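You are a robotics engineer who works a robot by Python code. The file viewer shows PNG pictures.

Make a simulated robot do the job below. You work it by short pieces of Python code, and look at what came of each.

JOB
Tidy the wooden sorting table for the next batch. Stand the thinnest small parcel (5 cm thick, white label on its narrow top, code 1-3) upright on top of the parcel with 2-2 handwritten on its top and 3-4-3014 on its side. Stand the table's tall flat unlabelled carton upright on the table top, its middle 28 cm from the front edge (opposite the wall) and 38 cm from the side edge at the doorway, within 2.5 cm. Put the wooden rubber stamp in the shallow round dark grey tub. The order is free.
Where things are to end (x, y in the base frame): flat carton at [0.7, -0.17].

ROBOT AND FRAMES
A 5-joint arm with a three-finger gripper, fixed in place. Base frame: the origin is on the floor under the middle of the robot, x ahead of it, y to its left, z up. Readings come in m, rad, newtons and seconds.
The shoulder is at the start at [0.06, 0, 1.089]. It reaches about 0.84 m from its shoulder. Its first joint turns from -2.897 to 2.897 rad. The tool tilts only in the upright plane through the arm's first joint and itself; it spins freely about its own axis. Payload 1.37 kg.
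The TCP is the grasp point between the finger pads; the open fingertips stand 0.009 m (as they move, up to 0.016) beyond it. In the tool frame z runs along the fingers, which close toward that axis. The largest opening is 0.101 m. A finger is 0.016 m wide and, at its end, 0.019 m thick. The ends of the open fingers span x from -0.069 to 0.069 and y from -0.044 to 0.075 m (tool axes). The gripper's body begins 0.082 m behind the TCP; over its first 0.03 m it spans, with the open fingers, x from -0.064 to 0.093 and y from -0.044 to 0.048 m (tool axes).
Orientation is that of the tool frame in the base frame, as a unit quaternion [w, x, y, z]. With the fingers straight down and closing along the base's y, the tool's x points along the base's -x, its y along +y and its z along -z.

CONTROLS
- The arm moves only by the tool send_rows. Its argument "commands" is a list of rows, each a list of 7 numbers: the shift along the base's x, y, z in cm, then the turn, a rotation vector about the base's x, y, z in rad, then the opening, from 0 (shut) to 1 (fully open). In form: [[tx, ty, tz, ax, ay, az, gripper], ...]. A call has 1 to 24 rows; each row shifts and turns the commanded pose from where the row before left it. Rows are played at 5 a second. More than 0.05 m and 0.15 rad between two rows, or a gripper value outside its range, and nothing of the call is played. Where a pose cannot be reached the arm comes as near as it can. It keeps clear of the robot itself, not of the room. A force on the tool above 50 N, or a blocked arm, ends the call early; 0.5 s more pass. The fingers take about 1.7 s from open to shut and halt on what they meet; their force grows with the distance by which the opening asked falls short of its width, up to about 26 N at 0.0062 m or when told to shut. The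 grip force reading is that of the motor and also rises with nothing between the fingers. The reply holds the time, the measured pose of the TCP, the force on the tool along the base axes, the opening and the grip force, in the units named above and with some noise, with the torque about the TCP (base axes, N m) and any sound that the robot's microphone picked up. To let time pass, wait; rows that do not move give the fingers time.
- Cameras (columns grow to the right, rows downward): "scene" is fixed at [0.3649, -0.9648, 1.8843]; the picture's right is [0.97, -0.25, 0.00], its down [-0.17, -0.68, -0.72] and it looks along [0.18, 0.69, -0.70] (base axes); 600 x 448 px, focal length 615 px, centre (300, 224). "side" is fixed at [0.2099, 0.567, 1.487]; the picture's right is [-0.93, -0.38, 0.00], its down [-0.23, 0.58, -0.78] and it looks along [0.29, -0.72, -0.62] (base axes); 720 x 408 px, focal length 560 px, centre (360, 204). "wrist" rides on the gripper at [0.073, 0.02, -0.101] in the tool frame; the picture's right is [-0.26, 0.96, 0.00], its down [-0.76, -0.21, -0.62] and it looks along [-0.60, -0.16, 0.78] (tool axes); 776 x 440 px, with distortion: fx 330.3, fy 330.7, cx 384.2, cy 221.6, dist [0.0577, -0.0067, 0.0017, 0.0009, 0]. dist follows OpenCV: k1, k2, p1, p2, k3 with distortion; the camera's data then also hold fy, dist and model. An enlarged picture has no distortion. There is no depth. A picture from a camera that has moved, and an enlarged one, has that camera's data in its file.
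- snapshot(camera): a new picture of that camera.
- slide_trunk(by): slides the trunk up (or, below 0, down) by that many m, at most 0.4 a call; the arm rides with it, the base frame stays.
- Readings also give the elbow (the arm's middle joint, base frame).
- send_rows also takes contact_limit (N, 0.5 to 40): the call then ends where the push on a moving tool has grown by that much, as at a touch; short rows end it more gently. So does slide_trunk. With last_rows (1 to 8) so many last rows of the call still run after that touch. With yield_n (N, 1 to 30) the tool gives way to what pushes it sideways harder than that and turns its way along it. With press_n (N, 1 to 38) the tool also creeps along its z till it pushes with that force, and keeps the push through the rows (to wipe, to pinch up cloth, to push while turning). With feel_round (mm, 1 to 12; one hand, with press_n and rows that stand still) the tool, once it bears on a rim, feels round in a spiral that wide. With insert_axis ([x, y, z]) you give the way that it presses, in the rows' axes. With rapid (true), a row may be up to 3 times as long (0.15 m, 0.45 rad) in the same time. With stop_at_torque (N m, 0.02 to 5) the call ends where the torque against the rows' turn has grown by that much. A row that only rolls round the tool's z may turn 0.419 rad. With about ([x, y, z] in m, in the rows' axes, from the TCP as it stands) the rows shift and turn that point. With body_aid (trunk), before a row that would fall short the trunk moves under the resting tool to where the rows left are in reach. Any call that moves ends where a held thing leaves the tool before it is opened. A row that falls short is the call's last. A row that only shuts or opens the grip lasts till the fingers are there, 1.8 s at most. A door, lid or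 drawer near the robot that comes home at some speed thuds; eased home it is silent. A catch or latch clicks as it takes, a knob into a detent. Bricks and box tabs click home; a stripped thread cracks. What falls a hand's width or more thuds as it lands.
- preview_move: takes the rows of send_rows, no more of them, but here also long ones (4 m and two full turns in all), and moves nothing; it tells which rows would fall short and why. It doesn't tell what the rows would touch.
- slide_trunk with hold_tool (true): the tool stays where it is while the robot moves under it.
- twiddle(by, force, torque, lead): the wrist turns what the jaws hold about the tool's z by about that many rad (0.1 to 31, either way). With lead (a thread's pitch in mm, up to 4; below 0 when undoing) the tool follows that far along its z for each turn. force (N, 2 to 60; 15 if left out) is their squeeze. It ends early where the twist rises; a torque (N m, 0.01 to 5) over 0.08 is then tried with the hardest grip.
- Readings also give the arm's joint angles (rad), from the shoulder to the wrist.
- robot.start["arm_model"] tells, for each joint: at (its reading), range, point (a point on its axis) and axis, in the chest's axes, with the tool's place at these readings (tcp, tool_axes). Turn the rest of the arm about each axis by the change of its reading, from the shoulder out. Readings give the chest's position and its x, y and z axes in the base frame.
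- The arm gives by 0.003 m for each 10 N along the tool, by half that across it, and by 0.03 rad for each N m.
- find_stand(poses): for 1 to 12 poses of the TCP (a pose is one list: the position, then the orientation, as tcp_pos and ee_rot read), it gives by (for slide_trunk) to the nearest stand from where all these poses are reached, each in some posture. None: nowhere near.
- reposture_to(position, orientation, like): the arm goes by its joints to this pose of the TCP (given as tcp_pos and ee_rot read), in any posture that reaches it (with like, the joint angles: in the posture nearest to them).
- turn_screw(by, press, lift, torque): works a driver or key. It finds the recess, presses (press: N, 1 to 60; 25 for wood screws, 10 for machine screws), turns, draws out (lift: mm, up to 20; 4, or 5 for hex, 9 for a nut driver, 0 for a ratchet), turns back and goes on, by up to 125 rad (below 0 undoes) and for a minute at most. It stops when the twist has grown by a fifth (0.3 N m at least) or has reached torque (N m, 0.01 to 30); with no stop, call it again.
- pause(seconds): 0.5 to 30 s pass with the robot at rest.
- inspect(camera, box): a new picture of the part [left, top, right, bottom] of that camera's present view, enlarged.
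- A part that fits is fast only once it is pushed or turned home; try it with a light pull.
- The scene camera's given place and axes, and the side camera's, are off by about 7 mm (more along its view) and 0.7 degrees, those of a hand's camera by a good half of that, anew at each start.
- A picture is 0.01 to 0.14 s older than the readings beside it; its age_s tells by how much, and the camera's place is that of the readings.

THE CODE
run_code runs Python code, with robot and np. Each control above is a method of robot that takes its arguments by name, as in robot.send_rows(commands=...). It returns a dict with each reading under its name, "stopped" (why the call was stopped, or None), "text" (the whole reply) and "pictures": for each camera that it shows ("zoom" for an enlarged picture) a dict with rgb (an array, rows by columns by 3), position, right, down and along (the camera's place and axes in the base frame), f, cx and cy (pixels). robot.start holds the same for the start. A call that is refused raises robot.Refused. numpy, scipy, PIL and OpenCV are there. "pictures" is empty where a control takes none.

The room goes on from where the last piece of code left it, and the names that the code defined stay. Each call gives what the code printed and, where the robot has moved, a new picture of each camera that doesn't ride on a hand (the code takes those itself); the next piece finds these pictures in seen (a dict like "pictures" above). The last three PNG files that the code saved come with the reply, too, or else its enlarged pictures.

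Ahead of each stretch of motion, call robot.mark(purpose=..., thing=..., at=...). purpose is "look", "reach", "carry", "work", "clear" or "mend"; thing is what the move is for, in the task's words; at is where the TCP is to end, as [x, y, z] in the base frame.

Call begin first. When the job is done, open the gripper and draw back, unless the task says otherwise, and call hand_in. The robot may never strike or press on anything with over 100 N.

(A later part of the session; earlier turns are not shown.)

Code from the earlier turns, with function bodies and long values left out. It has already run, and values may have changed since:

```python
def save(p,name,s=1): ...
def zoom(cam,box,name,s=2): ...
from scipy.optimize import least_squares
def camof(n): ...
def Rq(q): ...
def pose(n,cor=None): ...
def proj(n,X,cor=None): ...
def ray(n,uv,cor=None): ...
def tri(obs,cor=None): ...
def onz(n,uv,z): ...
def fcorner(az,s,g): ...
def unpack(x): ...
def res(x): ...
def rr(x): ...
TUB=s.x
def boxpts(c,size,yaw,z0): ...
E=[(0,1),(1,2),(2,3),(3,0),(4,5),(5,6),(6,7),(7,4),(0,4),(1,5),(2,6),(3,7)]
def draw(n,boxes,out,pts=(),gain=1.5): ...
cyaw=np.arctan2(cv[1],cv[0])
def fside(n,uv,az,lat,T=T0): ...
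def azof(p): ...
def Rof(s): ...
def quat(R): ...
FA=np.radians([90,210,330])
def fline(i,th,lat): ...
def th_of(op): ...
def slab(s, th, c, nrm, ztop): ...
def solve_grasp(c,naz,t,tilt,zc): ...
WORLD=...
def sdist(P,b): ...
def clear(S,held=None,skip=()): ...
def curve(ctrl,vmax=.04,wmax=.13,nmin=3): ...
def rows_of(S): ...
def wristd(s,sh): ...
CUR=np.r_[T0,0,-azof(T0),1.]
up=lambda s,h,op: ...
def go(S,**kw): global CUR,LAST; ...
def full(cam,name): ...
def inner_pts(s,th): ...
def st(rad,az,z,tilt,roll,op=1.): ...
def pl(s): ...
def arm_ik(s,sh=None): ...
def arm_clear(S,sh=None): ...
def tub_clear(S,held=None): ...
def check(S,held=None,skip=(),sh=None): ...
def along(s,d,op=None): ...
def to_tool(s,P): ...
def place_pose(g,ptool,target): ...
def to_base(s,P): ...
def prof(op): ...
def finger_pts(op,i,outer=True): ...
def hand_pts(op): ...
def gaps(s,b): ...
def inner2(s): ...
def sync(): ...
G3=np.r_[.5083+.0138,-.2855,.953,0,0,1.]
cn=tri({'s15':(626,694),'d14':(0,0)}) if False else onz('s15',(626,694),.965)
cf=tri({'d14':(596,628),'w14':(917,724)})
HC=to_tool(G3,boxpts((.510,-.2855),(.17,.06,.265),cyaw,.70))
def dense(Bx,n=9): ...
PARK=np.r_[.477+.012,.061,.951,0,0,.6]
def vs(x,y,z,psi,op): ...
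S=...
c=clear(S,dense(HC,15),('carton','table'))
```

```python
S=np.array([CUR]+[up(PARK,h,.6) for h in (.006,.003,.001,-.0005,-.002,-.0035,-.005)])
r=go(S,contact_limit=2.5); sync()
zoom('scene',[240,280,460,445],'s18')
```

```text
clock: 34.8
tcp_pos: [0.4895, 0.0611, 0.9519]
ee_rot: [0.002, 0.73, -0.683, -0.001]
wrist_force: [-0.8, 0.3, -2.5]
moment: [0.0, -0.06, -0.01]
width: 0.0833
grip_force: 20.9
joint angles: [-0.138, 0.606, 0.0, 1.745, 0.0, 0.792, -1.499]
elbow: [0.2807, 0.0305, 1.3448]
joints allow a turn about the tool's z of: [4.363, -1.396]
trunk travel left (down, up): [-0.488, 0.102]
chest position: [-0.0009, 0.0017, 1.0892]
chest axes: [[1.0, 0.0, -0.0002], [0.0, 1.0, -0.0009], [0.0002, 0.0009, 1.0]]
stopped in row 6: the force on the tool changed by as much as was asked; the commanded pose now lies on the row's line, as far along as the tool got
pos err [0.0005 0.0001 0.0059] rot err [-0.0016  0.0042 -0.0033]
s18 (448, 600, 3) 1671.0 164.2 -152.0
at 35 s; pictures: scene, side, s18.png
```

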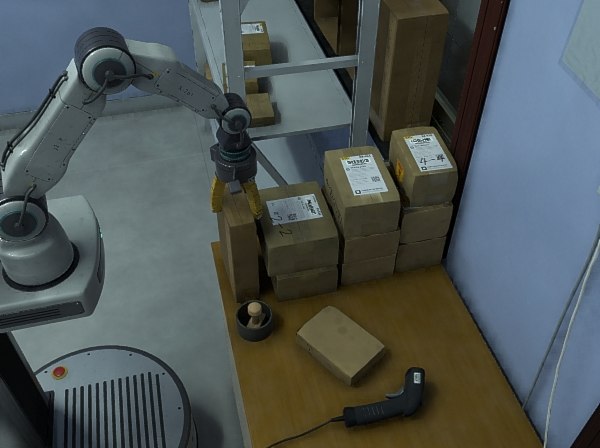

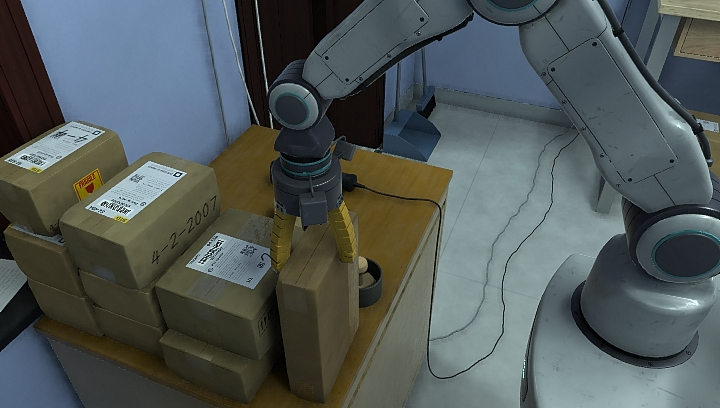

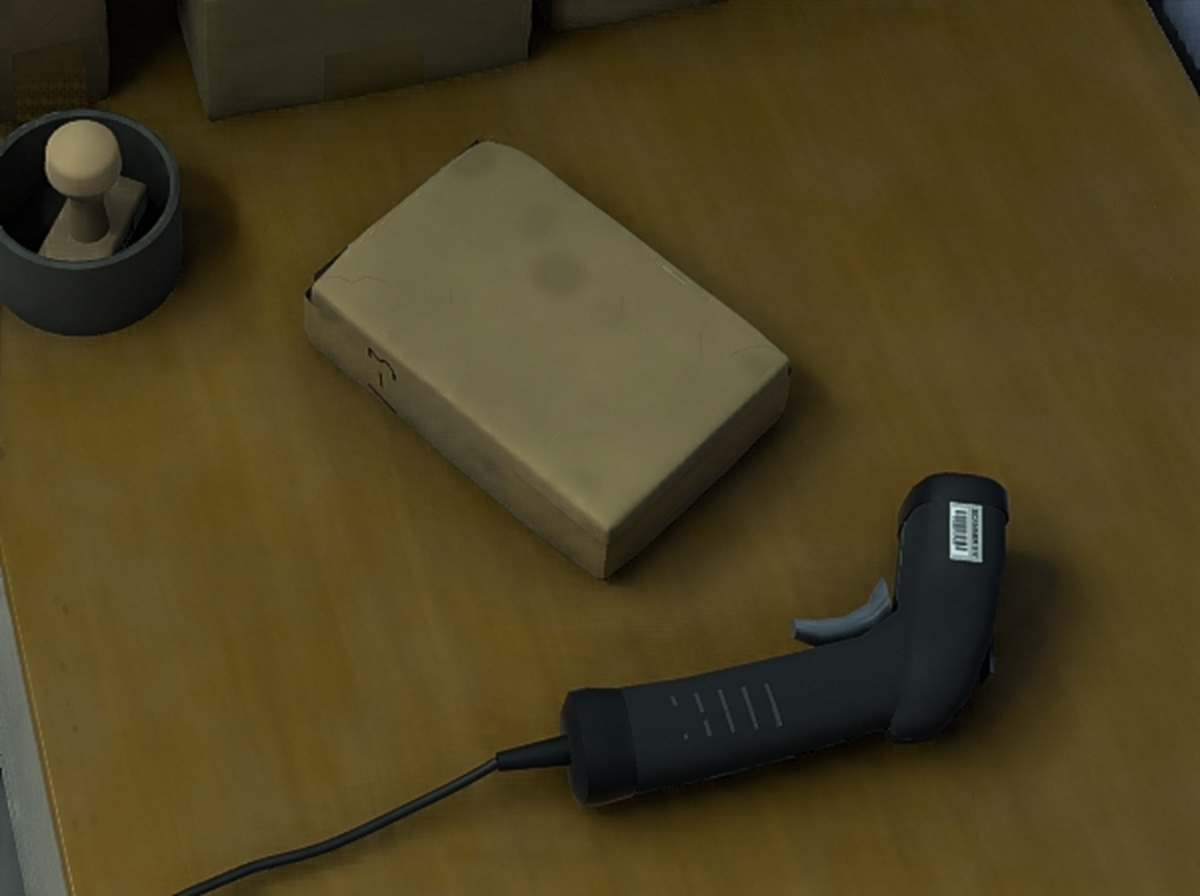

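```python
C4=np.array([onz('s18',uv,.743) for uv in ((312,287),(487,139),(789,360),(608,531))]); print(C4.round(4),C4.mean(0))
e=onz('s18',(312,345),.70)-onz('s18',(602,578),.70); print(np.degrees(np.arctan2(e[1],e[0])))
e=C4[0]+C4[1]-C4[2]-C4[3]; print(np.degrees(np.arctan2(e[1],e[0])))
WORLD['carton']=((.477,.060),(.17,.06,.265),np.radians(94),.70)
print('cable',[onz('s18',uv,.703)[:2].round(3).tolist() for uv in ((570,700),(497,762),(400,810),(300,855),(180,893))])
PC0=np.array([.654,-.209]); Y0=np.radians(121); PC1=np.array([.449,-.277]); Y1=np.pi+azof(PC1)
OPD=.8
MID=np.mean([[.051*np.cos(FA[i]),.051*np.sin(FA[i]),.011] for i in (0,2)],0)
def drag_pose(pc,tilt,roll,z=.746): return place_pose(np.r_[0,0,0,tilt,roll,OPD],MID,[*pc,z])
sm=lambda t: (lambda u:u*u*(3-2*u))(np.clip(t,0,1))
ROLL1=np.radians(30)+(Y1-Y0)-(azof(PC1)-azof(PC0))
def dragf(t):
    pc=PC0+(PC1-PC0)*np.array([t,t**1.5])
    return drag_pose(pc,np.radians(17)*(1-sm(t/.62)),np.radians(30)+(ROLL1-np.radians(30))*sm((t-.3)/.7)),pc
for t in np.linspace(0,1,11):
    s,pc=dragf(t); tips=to_base(s,[[.051*np.cos(a),.051*np.sin(a),.011] for a in FA]); e=tips[0]-tips[2]; yw=np.arctan2(e[1],e[0])
    if t==0: yw0=yw
    bx=dense(boxpts(pc,(.17,.114,.046),Y0+yw-yw0,.70))
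    print(round(t,1),s.round(3),tips[:,2].round(4),round(np.degrees(Y0+yw-yw0),1),round(arm_ik(s)[3],3),'tub',(np.linalg.norm(bx[:,:2]-TUB[:2],axis=1).min()-.042).round(3),'low corner',bx[bx[:,1].argmin(),:2].round(3))
print(np.degrees(Y1))
D0=dragf(0)[0]
REL=np.array([CUR,up(CUR,-.001,.8),up(CUR,-.001,.88),up(CUR,-.001,1)]); a=REL[-1]
SB=curve([a,up(a,.07,1),np.r_[.53,-.02,1.03,.05,1.3,.95],np.r_[.64,-.2,.97,.22,.75,.82],up(D0,.12,OPD),up(D0,.018,OPD)]); check(SB[2:])
print([clear([s]).get('carton',(None,))[0] for s in SB])
print(robot.preview_move(commands=rows_of(np.vstack([SB,D0,[dragf(t)[0] for t in (.2,.4,.6,.8,1)]])))['text'])
```

```text
[[ 0.5653 -0.1695  0.743 ]
 [ 0.6568 -0.1133  0.743 ]
 [ 0.744  -0.2514  0.743 ]
 [ 0.6489 -0.3087  0.743 ]] [ 0.65375754 -0.21070903  0.743     ]
122.12930949682544
121.6255624413444
cable [[0.622, -0.353], [0.587, -0.371], [0.546, -0.381], [0.506, -0.389], [0.459, -0.392]]
0.0 [ 0.674 -0.216  0.764  0.297  0.524  0.8  ] [0.746  0.7684 0.746 ] 121.0 0.592 tub 0.06 low corner [ 0.649 -0.311]
0.1 [ 0.654 -0.219  0.764  0.276  0.524  0.8  ] [0.746  0.7668 0.746 ] 120.2 0.578 tub 0.046 low corner [ 0.627 -0.313]
0.2 [ 0.634 -0.223  0.762  0.224  0.524  0.8  ] [0.746 0.763 0.746] 119.1 0.573 tub 0.036 low corner [ 0.605 -0.317]
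0.3 [ 0.614 -0.229  0.761  0.156  0.524  0.8  ] [0.746  0.7579 0.746 ] 117.9 0.572 tub 0.03 low corner [ 0.582 -0.322]
0.4 [ 0.595 -0.235  0.759  0.086  0.562  0.8  ] [0.7459 0.7525 0.7461] 118.8 0.573 tub 0.026 low corner [ 0.563 -0.328]
0.5 [ 0.576 -0.24   0.758  0.029  0.661  0.8  ] [0.7458 0.7482 0.7462] 123.3 0.571 tub 0.022 low corner [ 0.55  -0.335]
0.6 [ 0.556 -0.245  0.757  0.001  0.796  0.8  ] [0.746  0.7461 0.746 ] 129.7 0.562 tub 0.012 low corner [ 0.541 -0.342]
0.7 [ 0.536 -0.25   0.757  0.     0.943  0.8  ] [0.746 0.746 0.746] 136.7 0.547 tub 0.006 low corner [ 0.533 -0.349]
0.8 [ 0.515 -0.257  0.757  0.     1.078  0.8  ] [0.746 0.746 0.746] 142.8 0.532 tub 0.023 low corner [ 0.523 -0.354]
0.9 [ 0.495 -0.264  0.757  0.     1.177  0.8  ] [0.746 0.746 0.746] 146.6 0.519 tub 0.046 low corner [ 0.509 -0.361]
1.0 [ 0.474 -0.274  0.757  0.     1.216  0.8  ] [0.746 0.746 0.746] 146.6 0.507 tub 0.066 low corner [ 0.489 -0.371]
144.61831208236157
15 rows hand {'carton': (0.0186, 0), '4-2': (0.0768, 6), 'thin': (0.0182, 15), 'scanner': (0.0546, 15), 'table': (0.0642, 15)} arm ({}, 0.5888) tub 0.1111
[0.0022, 0.0056, 0.0186, 0.0401, 0.044, 0.0416, 0.0363, 0.0325, 0.0385, 0.0625, None, None, None, None, None, None, None, None]
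every row is in reach
at 35 s; pictures: scene, side
```

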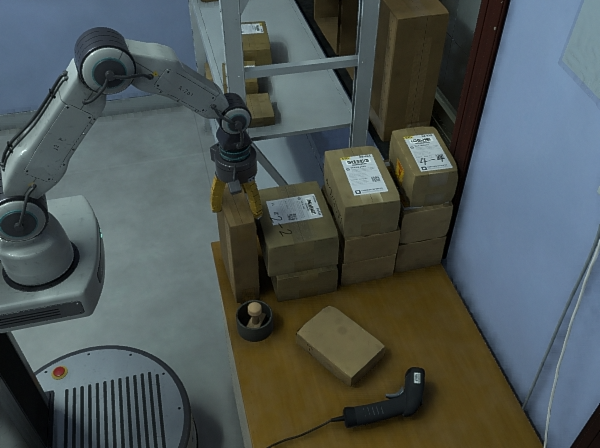

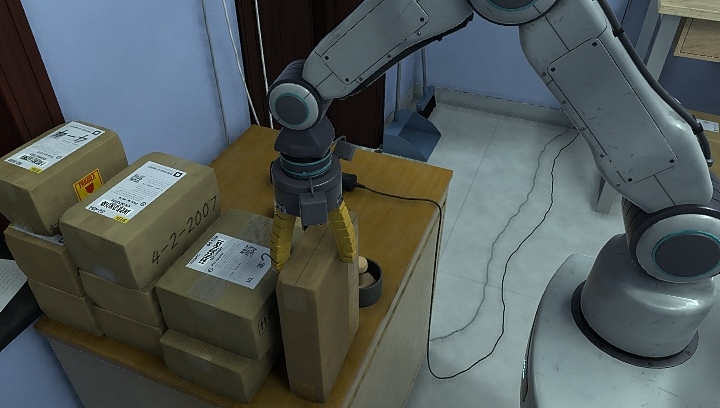

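```python
PC0=np.array([.654,-.2105]); Y0=np.radians(121.7); ROLL1=np.radians(67)
WORLD['thin']=(tuple(PC0),(.17,.114,.046),Y0,.70)
def dragf(t):
    pc=PC0+(PC1-PC0)*np.array([t,t+.2*t*(1-t)])
    return drag_pose(pc,np.radians(17)*(1-sm(t/.62)),np.radians(30)+(ROLL1-np.radians(30))*sm((t-.3)/.7)),pc
D0=dragf(0)[0]
SB=curve([a,up(a,.08,1),np.r_[.53,-.02,1.03,.05,1.3,.95],np.r_[.64,-.2,.97,.22,.75,.82],up(D0,.12,OPD),up(D0,.014,OPD)]); check(SB[2:])
robot.mark(purpose='clear',thing='tall flat unlabelled carton',at=SB[3][:3].round(4).tolist())
r=go(np.vstack([REL,SB[1:4]]))
robot.mark(purpose='mend',thing='thinnest small parcel 1-3 (fallen flat)',at=D0[:3].round(4).tolist())
r=go(SB[3:])
r=go(np.array([CUR]+[up(D0,h,OPD) for h in (.008,.004,.001,-.002,-.005,-.008)]),contact_limit=3); sync()
full('wrist','w16'); zoom('scene',[240,250,440,400],'s19'); zoom('side',[200,100,460,260],'d17')
```

```text
16 rows hand {'carton': (0.0173, 0), '4-2': (0.0776, 7), 'thin': (0.0142, 16), 'scanner': (0.0527, 16), 'table': (0.0602, 16)} arm ({}, 0.5898) tub 0.1089
clock: 36.5
tcp_pos: [0.5, 0.0374, 1.0153]
ee_rot: [0.006, -0.691, 0.723, -0.003]
wrist_force: [0.8, 0.1, -1.1]
moment: [0.01, 0.02, 0.0]
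width: 0.0989
grip_force: 0.0
joint angles: [-0.084, 0.52, 0.0, 1.625, 0.0, 0.984, -1.442]
elbow: [0.2569, 0.0191, 1.3645]
joints allow a turn about the tool's z of: [4.363, -1.571]
trunk travel left (down, up): [-0.488, 0.102]
chest position: [-0.001, 0.0017, 1.0892]
chest axes: [[1.0, 0.0, -0.0001], [0.0, 1.0, -0.0008], [0.0001, 0.0008, 1.0]]
pos err [-0.0012 -0.0008 -0.0019] rot err [ 0.0027  0.0022 -0.0024]
clock: 40.7
tcp_pos: [0.6718, -0.216, 0.7771]
ee_rot: [0.134, -0.09, 0.985, -0.061]
wrist_force: [-0.1, 0.3, 0.0]
moment: [-0.04, 0.03, -0.01]
width: 0.0794
grip_force: 1.8
joint angles: [0.34, 1.398, 0.0, 0.735, 0.0, 0.714, -0.522]
elbow: [0.3794, -0.1138, 1.1156]
joints allow a turn about the tool's z of: [3.491, -2.443]
trunk travel left (down, up): [-0.488, 0.102]
chest position: [0.0008, -0.0003, 1.0882]
chest axes: [[1.0, 0.0, -0.0005], [0.0, 1.0, -0.0001], [0.0005, 0.0001, 1.0]]
pos err [-0.0022  0.0016 -0.0009] rot err [ 0.0018  0.0006 -0.0012]
clock: 42.1
tcp_pos: [0.6726, -0.2185, 0.7659]
ee_rot: [0.133, -0.089, 0.985, -0.062]
wrist_force: [0.1, -0.2, 2.3]
moment: [0.03, 0.07, -0.01]
width: 0.0777
grip_force: 0.4
joint angles: [0.342, 1.438, 0.0, 0.682, 0.0, 0.73, -0.522]
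elbow: [0.3783, -0.1175, 1.1009]
joints allow a turn about the tool's z of: [3.491, -2.443]
trunk travel left (down, up): [-0.488, 0.102]
chest position: [0.0006, -0.0002, 1.0882]
chest axes: [[1.0, 0.0, -0.0003], [0.0, 1.0, -0.0002], [0.0003, 0.0002, 1.0]]
stopped in row 4: the force on the tool changed by as much as was asked; the commanded pose now lies on the row's line, as far along as the tool got
pos err [-0.0014 -0.0009  0.0099] rot err [-0.      0.0023 -0.0036]
w16 (443, 776, 3) 340.3 385.5 223.4
s19 (448, 600, 3) 1838.1 180.5 -77.7
d17 (408, 720, 3) 1429.2 436.5 265.2
at 42 s; pictures: scene, side, w16.png, s19.png, d17.png
```

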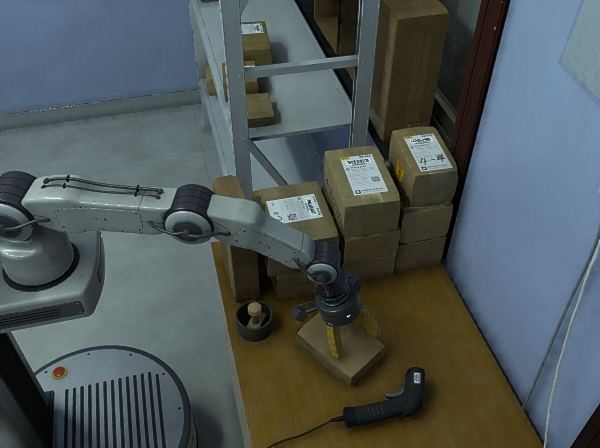

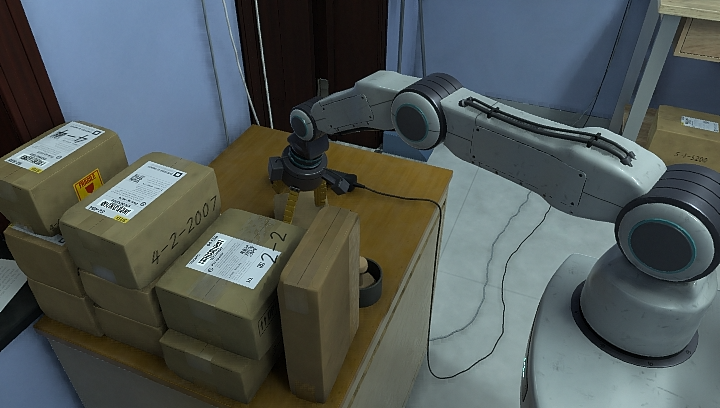

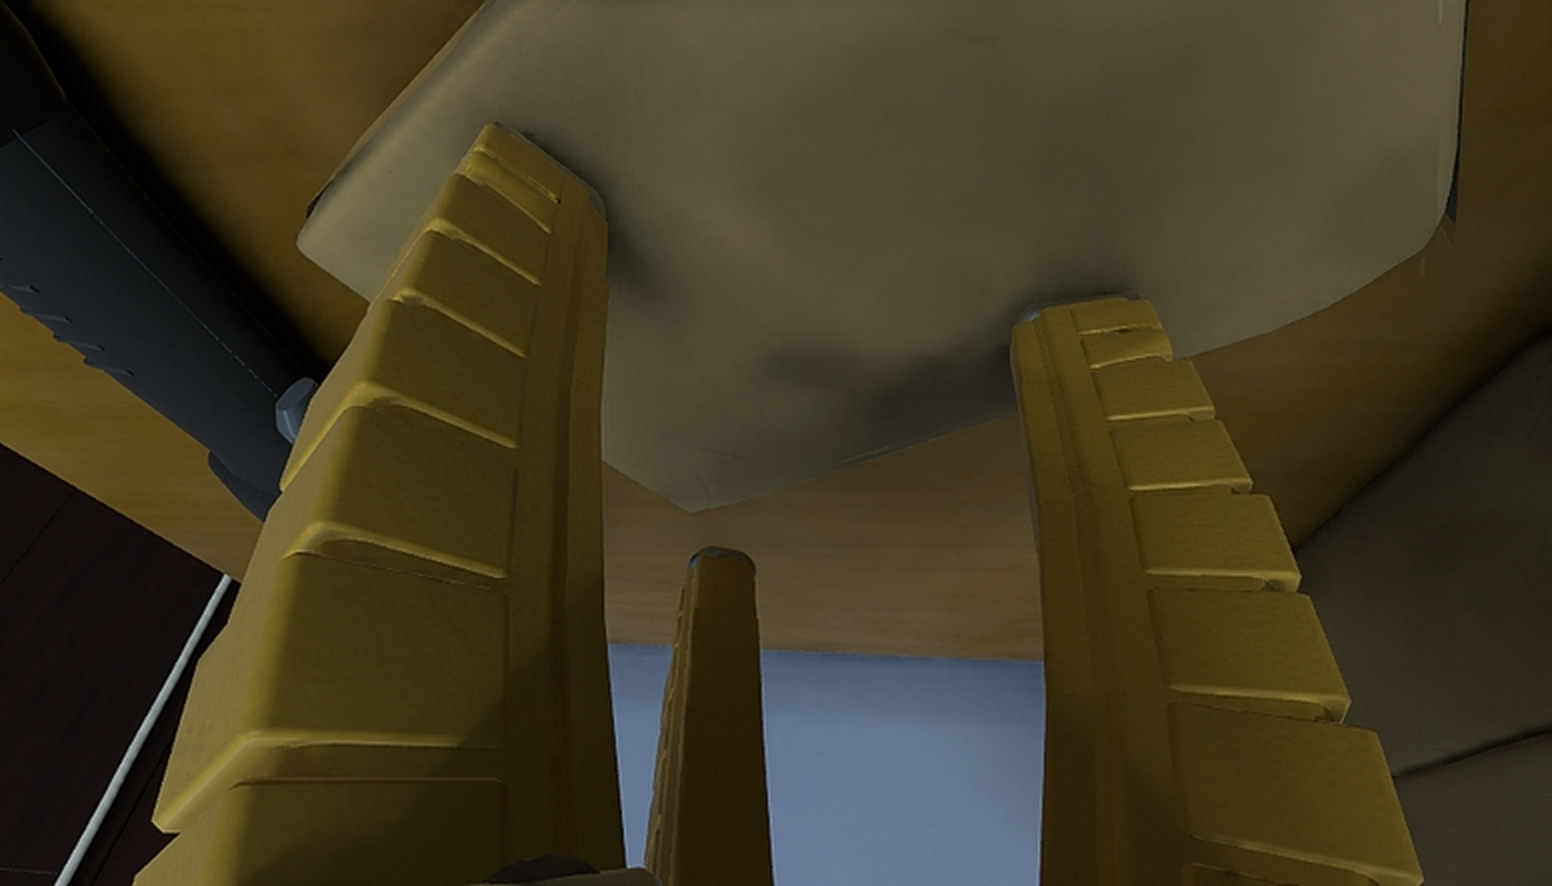

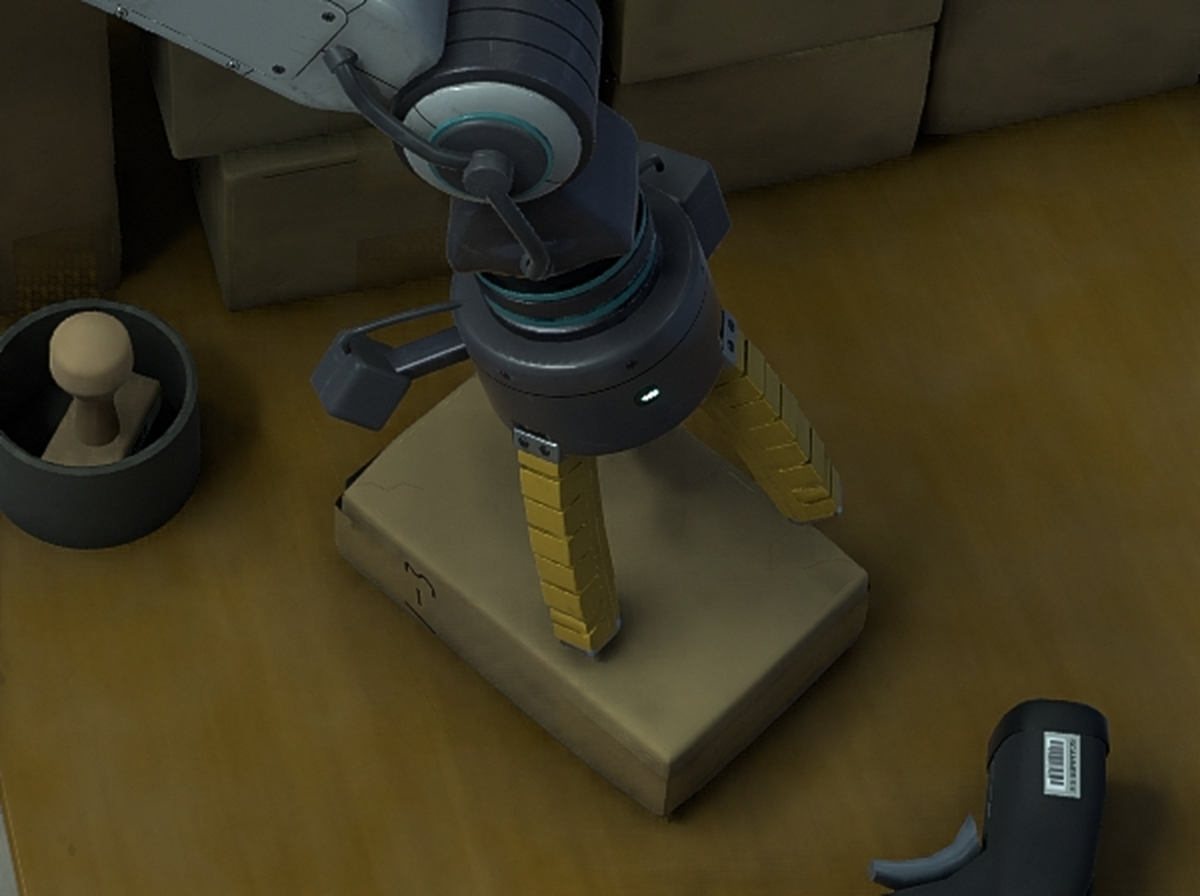

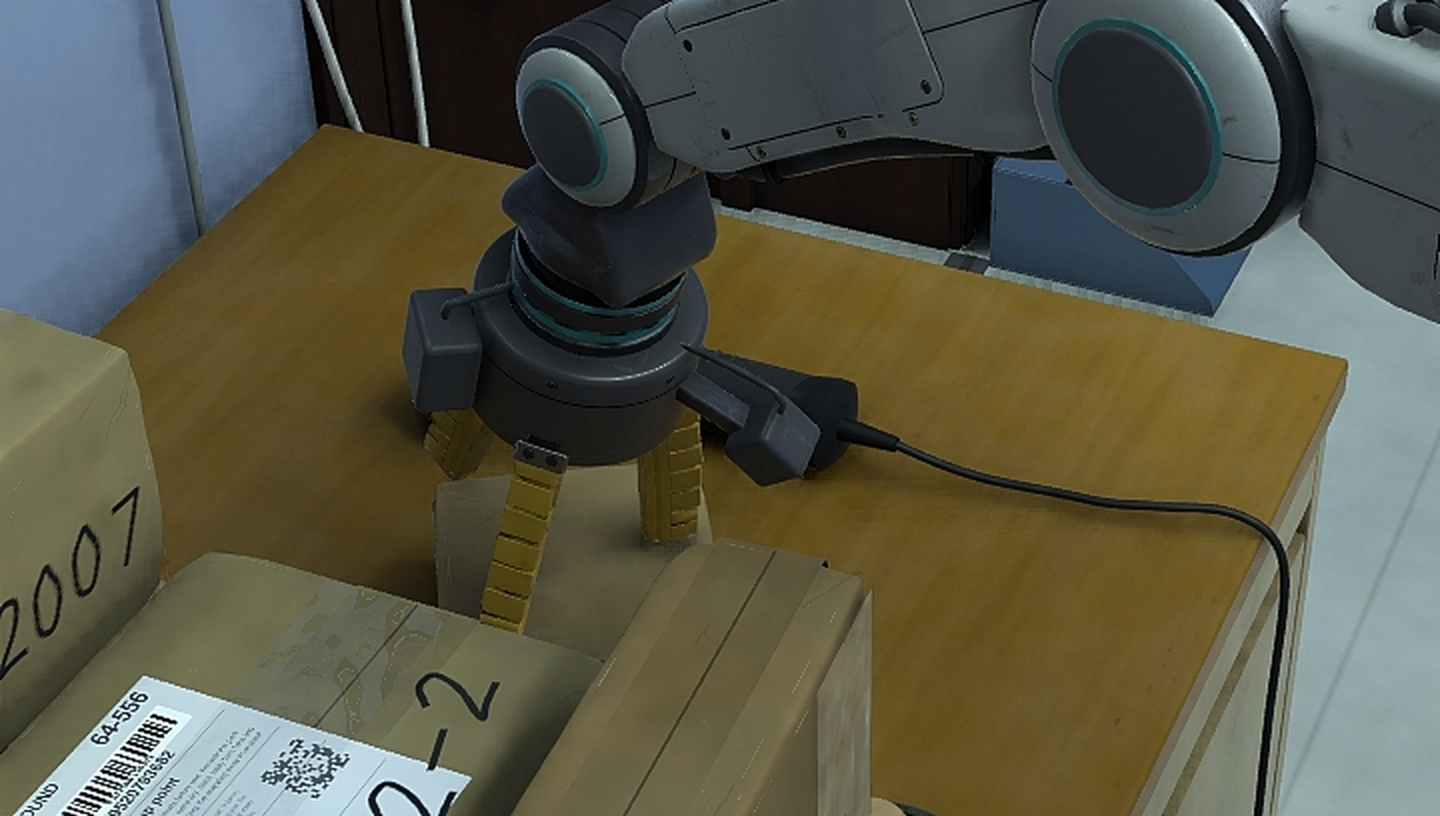

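```python
off=CUR-D0; off[3:]=0
robot.mark(purpose='mend',thing='thinnest small parcel 1-3 (slide to the front edge)',at=dragf(1)[0][:3].round(4).tolist())
S=np.array([dragf(t)[0]+off for t in (0,0,.01,.03,.06,.10,.14,.18,.22,.25)])
r=go(S,press_n=5,insert_axis=[0,0,-1])
full('wrist','w17'); zoom('scene',[220,260,420,410],'s20'); zoom('side',[200,100,460,260],'d18')
```

```text
clock: 44.4
tcp_pos: [0.6231, -0.238, 0.7639]
ee_rot: [0.085, -0.06, 0.994, -0.043]
wrist_force: [2.4, 0.8, 3.4]
moment: [0.09, 0.05, -0.06]
width: 0.0784
grip_force: 2.0
joint angles: [0.4, 1.354, 0.0, 0.873, 0.0, 0.724, -0.522]
elbow: [0.3715, -0.1312, 1.1278]
joints allow a turn about the tool's z of: [3.491, -2.443]
trunk travel left (down, up): [-0.488, 0.102]
chest position: [0.0006, -0.0002, 1.0882]
chest axes: [[1.0, 0.0, -0.0004], [0.0, 1.0, -0.0002], [0.0004, 0.0002, 1.0]]
pos err [0.0006 0.0015 0.0003] rot err [-0.0008  0.0005 -0.0014]
w17 (443, 776, 3) 340.3 385.5 223.4
s20 (448, 600, 3) 1838.1 240.3 -107.5
d18 (408, 720, 3) 1429.2 436.5 265.2
at 44 s; pictures: scene, side, w17.png, s20.png, d18.png
```

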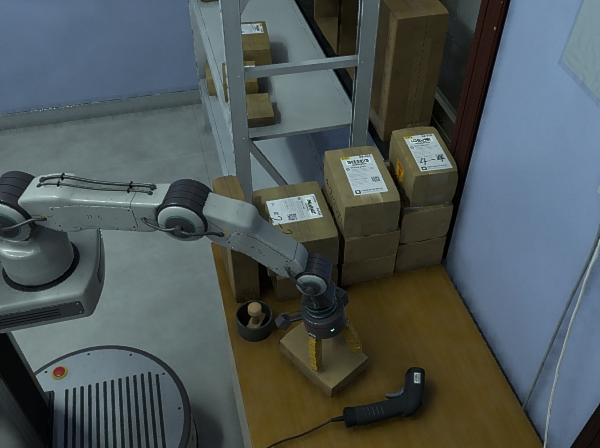

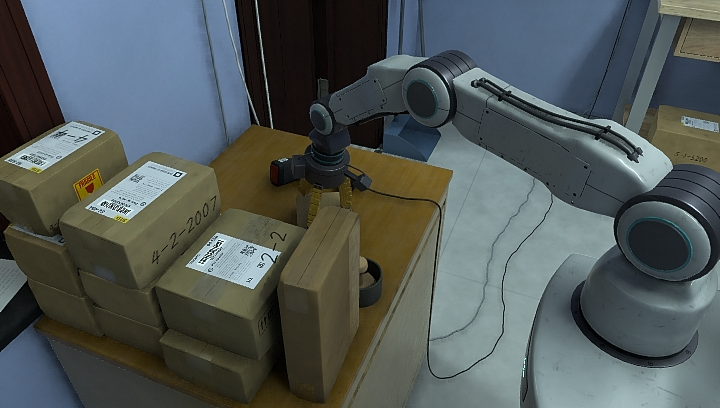

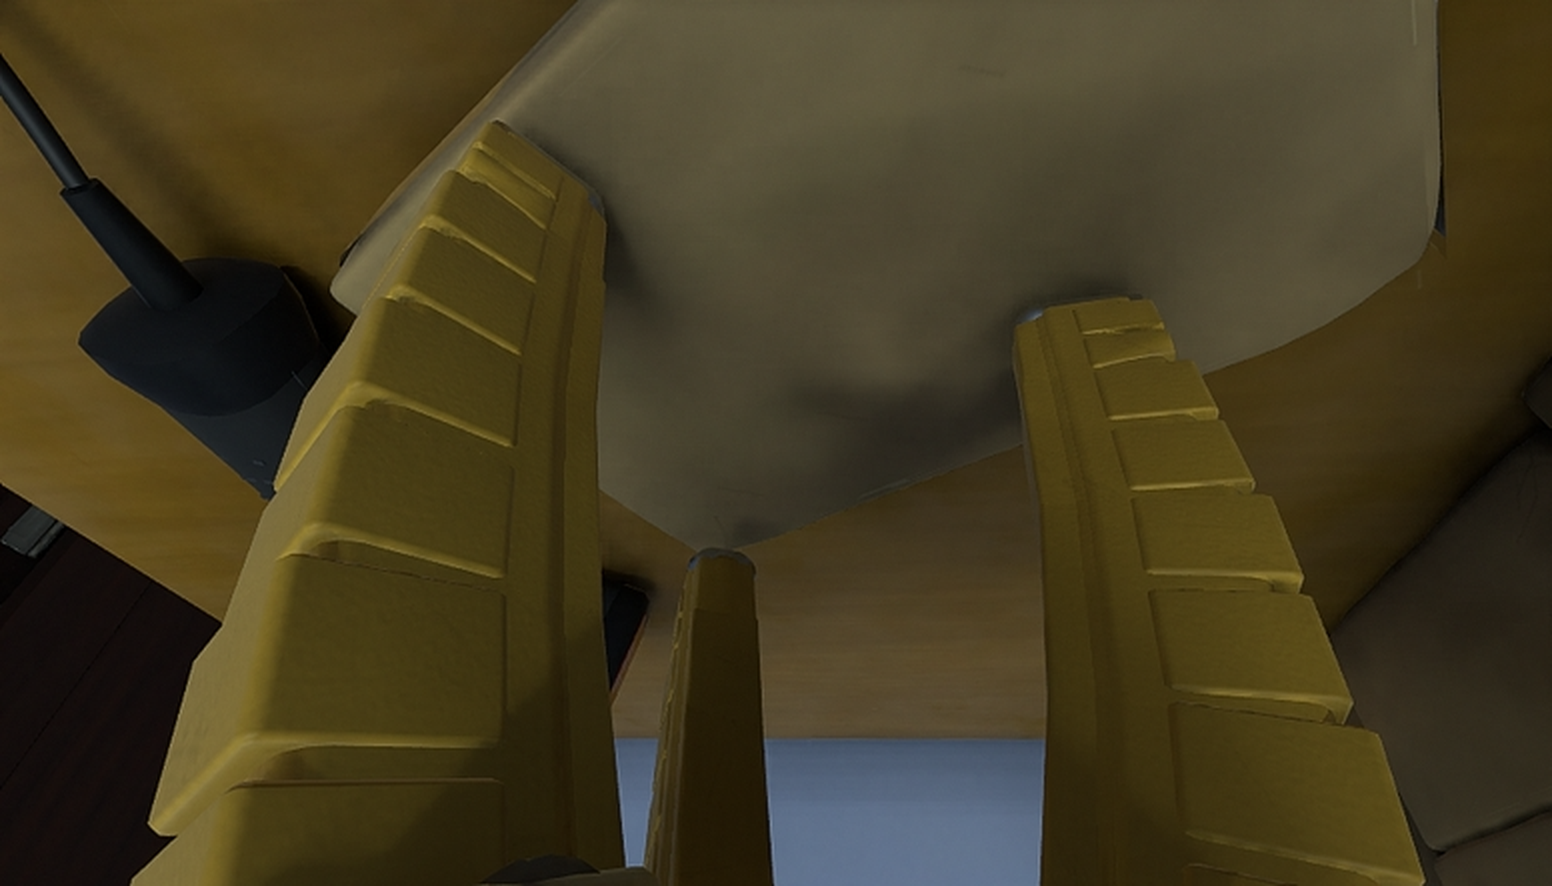

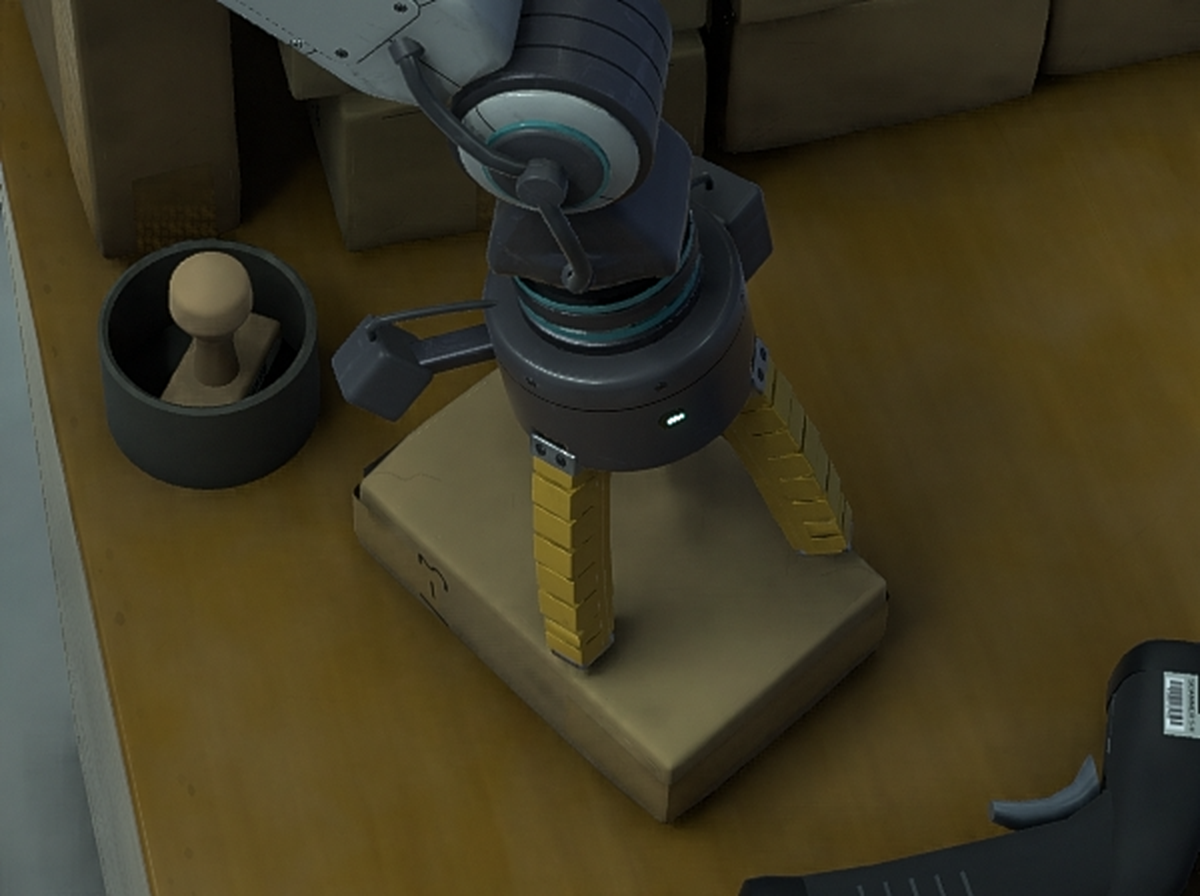

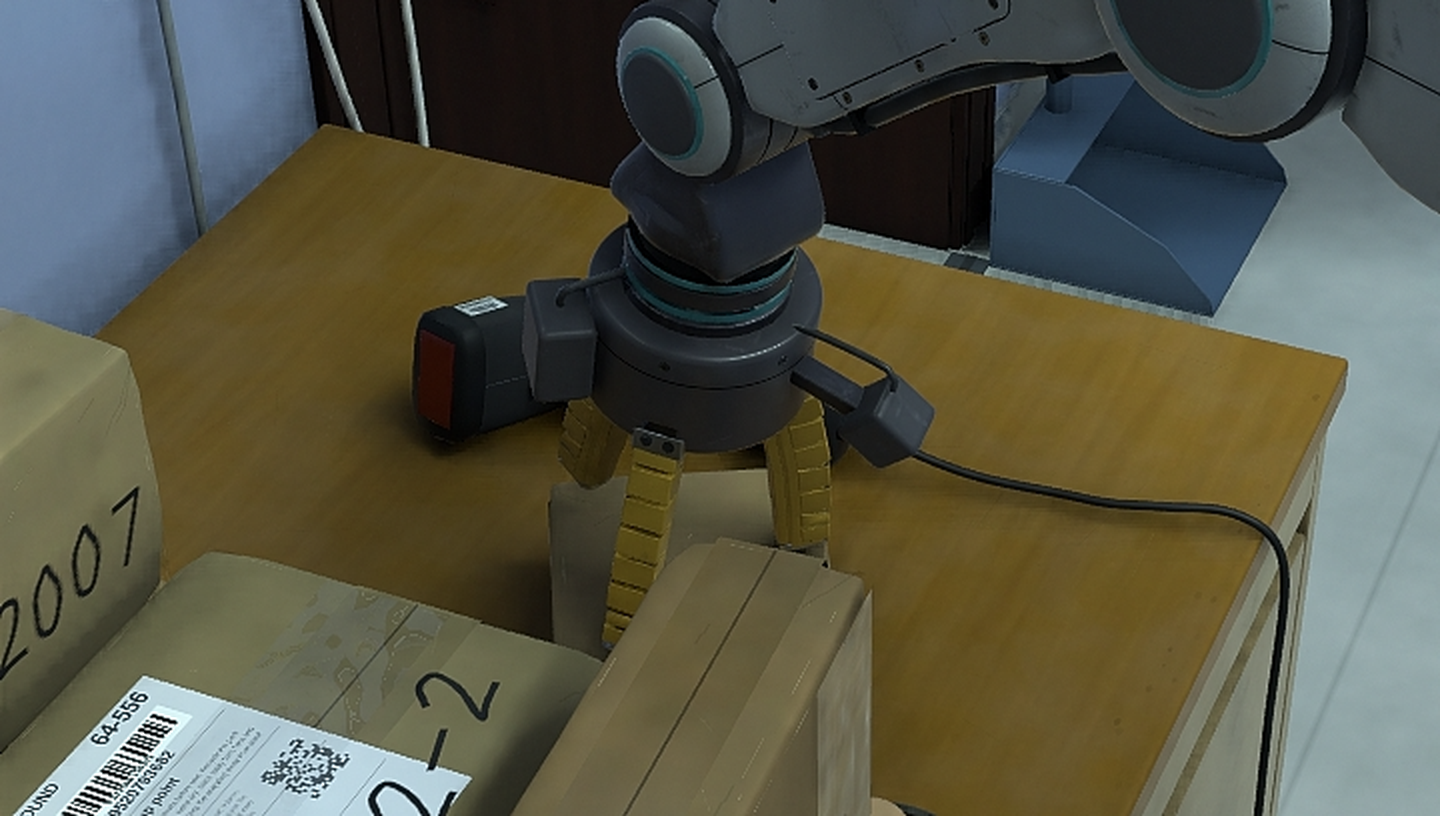

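```python
def ppose(n,a,c,d):
    A=np.array([onz(n,uv,.743)[:2] for uv in (a,c,d)]); B0=C4[[0,2,3],:2]
    a0=A-A.mean(0); b0=B0-B0.mean(0); th=np.arctan2((b0[:,0]*a0[:,1]-b0[:,1]*a0[:,0]).sum(),(a0*b0).sum())
    R=np.array([[np.cos(th),-np.sin(th)],[np.sin(th),np.cos(th)]]); return A.mean(0)+R@(PC0-B0.mean(0)),Y0+th
pc,yw=ppose('s20',(362,484),(886,582),(671,770)); print(pc,np.degrees(yw),'planned',dragf(.25)[1])
print(ppose('s19',(343,494),(868,573),(668,762)))
tips=to_base(CUR,[[.051*np.cos(a),.051*np.sin(a),.011] for a in FA])
print(((tips[:,:2]-pc)@np.array([[np.cos(yw),-np.sin(yw)],[np.sin(yw),np.cos(yw)]])).round(4))
```

```text
[ 0.61039516 -0.22572947] 119.55688266814455 planned [ 0.60275    -0.22961875]
(array([ 0.65410473, -0.20997445]), np.float64(2.1255079587490604))
[[ 0.0271 -0.0249]
 [-0.0594 -0.0355]
 [-0.0266  0.0452]]
at 44 s; pictures: none, as the robot has not moved
```

```python
sync(); off=CUR-dragf(.25)[0]; off[3:]=0
ts=np.array([.25,.25,.25,.26,.285,.32,.36,.40,.44,.48,.52,.56,.59])
S=np.array([dragf(t)[0]+off+[0,-.005*(t-.25)/.34,0,0,0,0] for t in ts])
r=go(S,press_n=8,insert_axis=[0,0,-1])
full('wrist','w18'); zoom('scene',[200,280,400,430],'s21')
```

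```text
clock: 47.2
tcp_pos: [0.5575, -0.2637, 0.7586]
ee_rot: [0.0, -0.134, 0.991, -0.001]
wrist_force: [3.1, -0.1, 7.0]
moment: [0.13, 0.18, -0.03]
width: 0.0789
grip_force: 2.1
joint angles: [0.487, 1.339, 0.0, 0.913, 0.0, 0.887, -0.756]
elbow: [0.3563, -0.1581, 1.1315]
joints allow a turn about the tool's z of: [3.665, -2.094]
trunk travel left (down, up): [-0.488, 0.102]
chest position: [0.0003, -0.0002, 1.0882]
chest axes: [[1.0, 0.0001, -0.0001], [-0.0001, 1.0, -0.0002], [0.0001, 0.0002, 1.0]]
pos err [ 0.0005 -0.0003 -0.0007] rot err [-0.001   0.0015 -0.009 ]
w18 (443, 776, 3) 340.3 385.5 223.4
s21 (448, 600, 3) 1838.1 300.0 -167.3
at 47 s; pictures: scene, side, w18.png, s21.png
```

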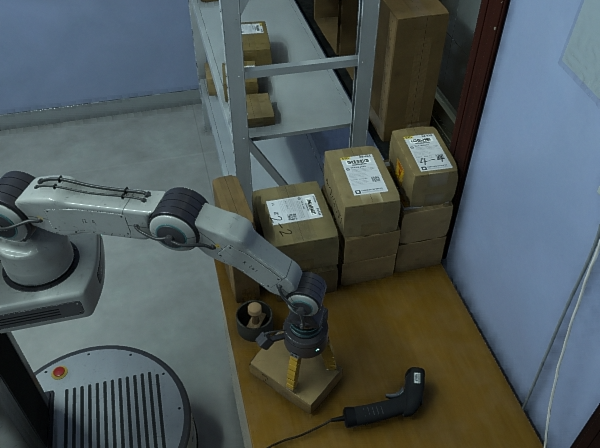

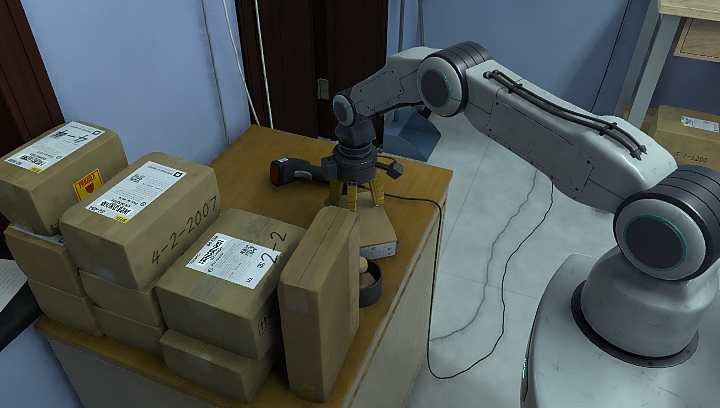

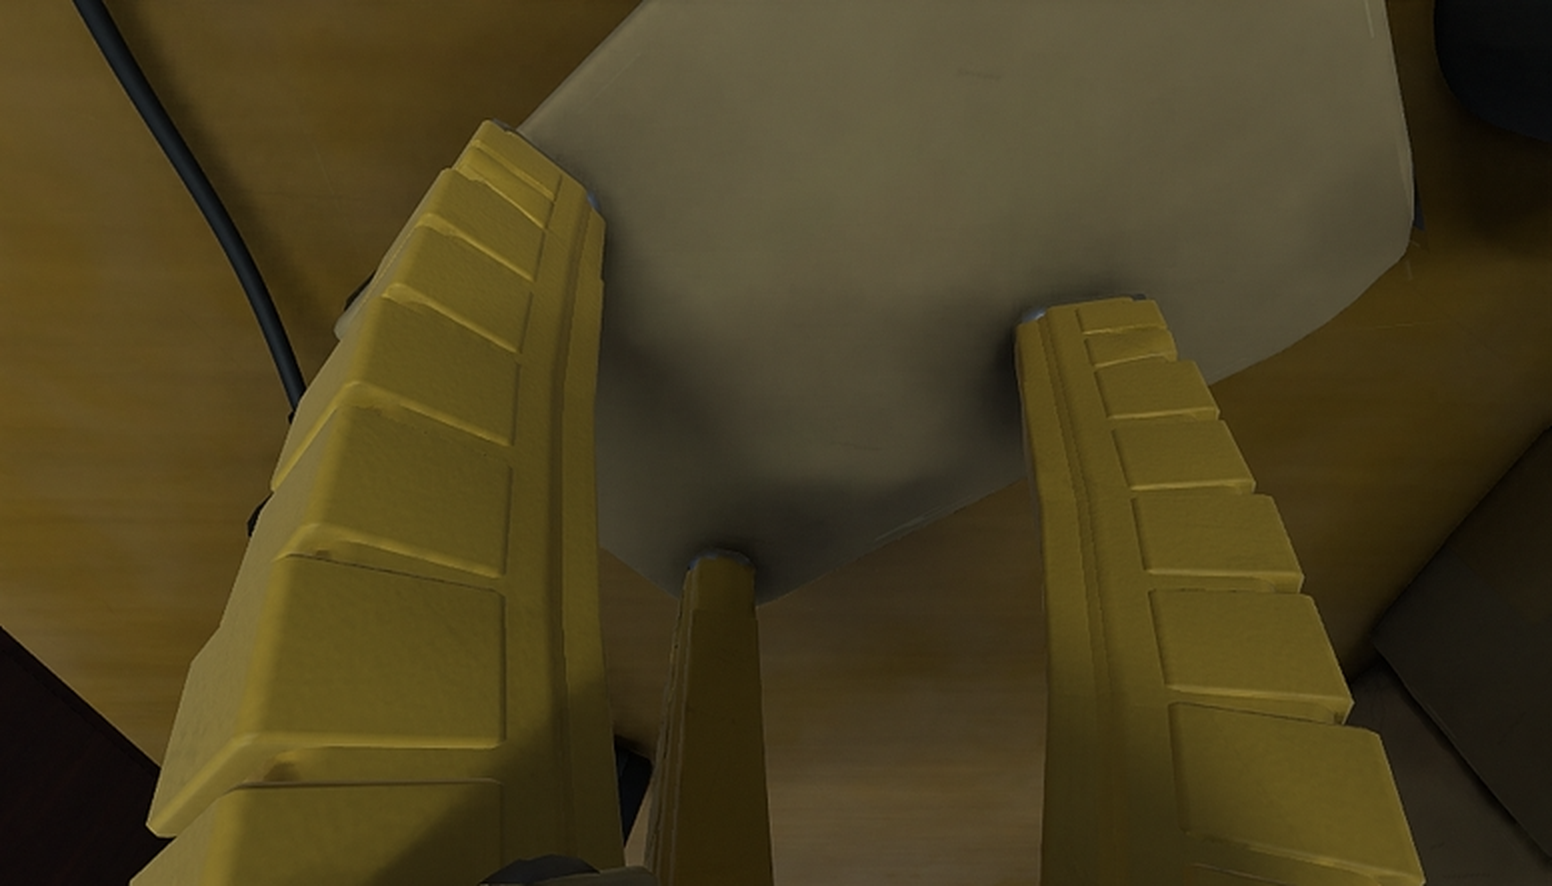

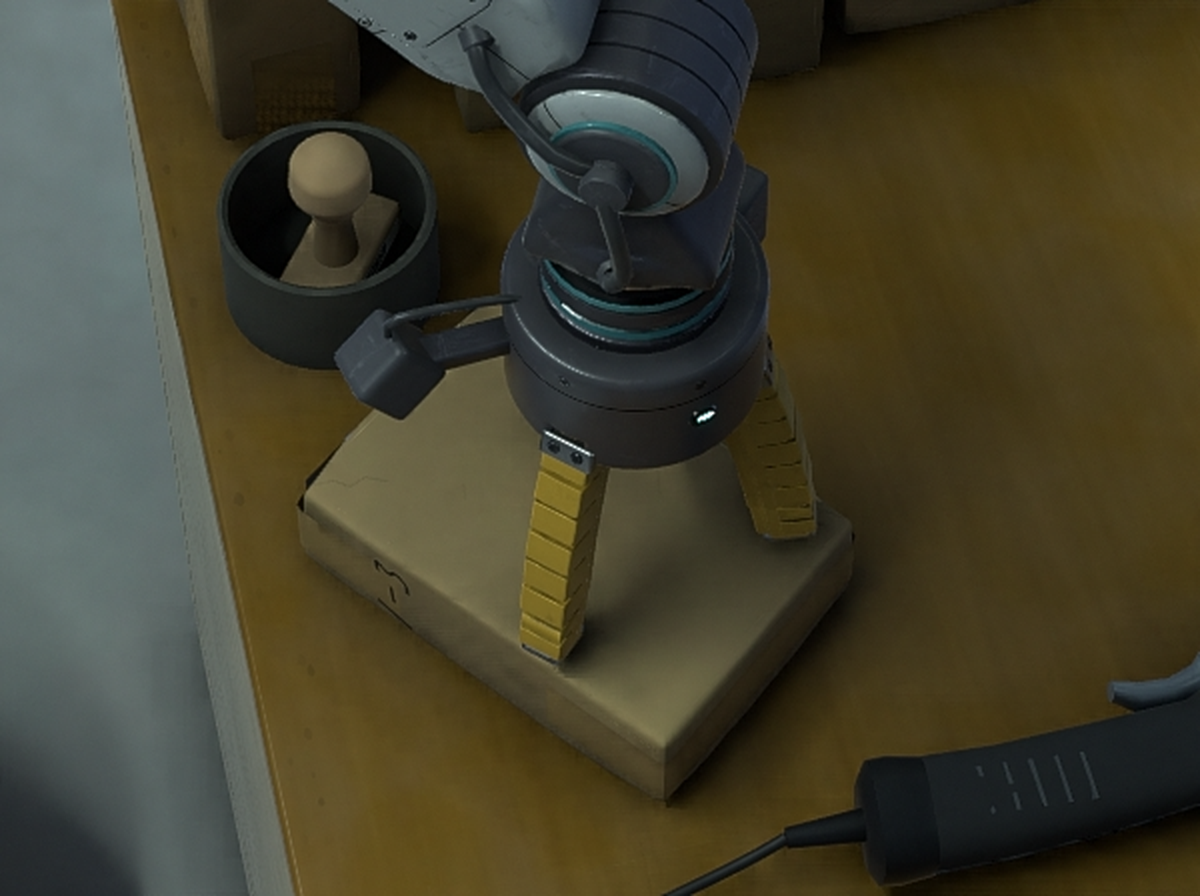

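```python
pc,yw=ppose('s21',(305,497),(852,526),(667,750)); print(pc,np.degrees(yw)); sync()
print('tub',[round(np.linalg.norm(onz('s21',uv,.75)[:2]-TUB[:2]),4) for uv in ((219,210),(438,205),(330,122))])
PC1=np.array([.450,-.275]); Y1=np.pi+azof(PC1)
def edge_grasp(pc,yw,tilt,din=.018):
    u=-np.array([np.cos(yw),np.sin(yw)]); b=(tuple(pc),(.17,.114,.046),yw,.70); xy=pc-(.085-din)*u
    f=lambda x: gaps(np.r_[xy,x[0],tilt,np.pi/2,x[1]],b)-.0003
    x=least_squares(f,[.73,.85],diff_step=1e-3,x_scale=[.01,.2]).x; return np.r_[xy,x[0],tilt,np.pi/2,x[1]],b
for tl in (75,78,80,82):
    g,b=edge_grasp(PC1,Y1,np.radians(tl)); print(tl,g.round(4),gaps(up(g,0,1),b).round(4),np.round(arm_ik(g,1.189)[4],3),np.round(arm_ik(along(g,-.04),1.189)[4],3),clear([g,up(g,0,1)],skip=('thin',)),robot.find_stand(poses=[pl(g)])['by'],robot.find_stand(poses=[pl(along(g,-.04))])['by'])
```

```text
[ 0.54263781 -0.25181958] 128.74143794664124
tub [np.float64(0.041), np.float64(0.0426), np.float64(0.0406)]
75 [ 0.3952 -0.2365  0.734   1.309   1.5708  0.6896] [0.015  0.0106 0.0106] [ 1.945  1.787 -1.9  ] [ 1.977  1.902 -2.047] {'table': (0.0177, 0), 'tub': (0.041, 1), 'stamp': (0.0484, 1)} 0.1 None
78 [ 0.3952 -0.2365  0.7337  1.3614  1.5708  0.6831] [0.015  0.0098 0.0098] [ 1.982  1.738 -1.94 ] [ 2.017  1.845 -2.083] {'table': (0.0157, 0), 'tub': (0.0403, 1), 'stamp': (0.0478, 1)} 0.1 None
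80 [ 0.3952 -0.2365  0.7335  1.3963  1.5708  0.683 ] [0.015  0.0091 0.0091] [ 2.006  1.704 -1.964] [ 2.044  1.805 -2.104] {'table': (0.0145, 0), 'tub': (0.0397, 1), 'stamp': (0.0475, 1)} 0.1 None
82 [ 0.3952 -0.2365  0.7337  1.4312  1.5708  0.6746] [0.0147 0.0087 0.0087] [ 2.029  1.669 -1.987] [ 2.07   1.765 -2.124] {'table': (0.0132, 0), 'tub': (0.0393, 1), 'stamp': (0.0472, 1)} 0.1 None
at 47 s; pictures: scene, side
```

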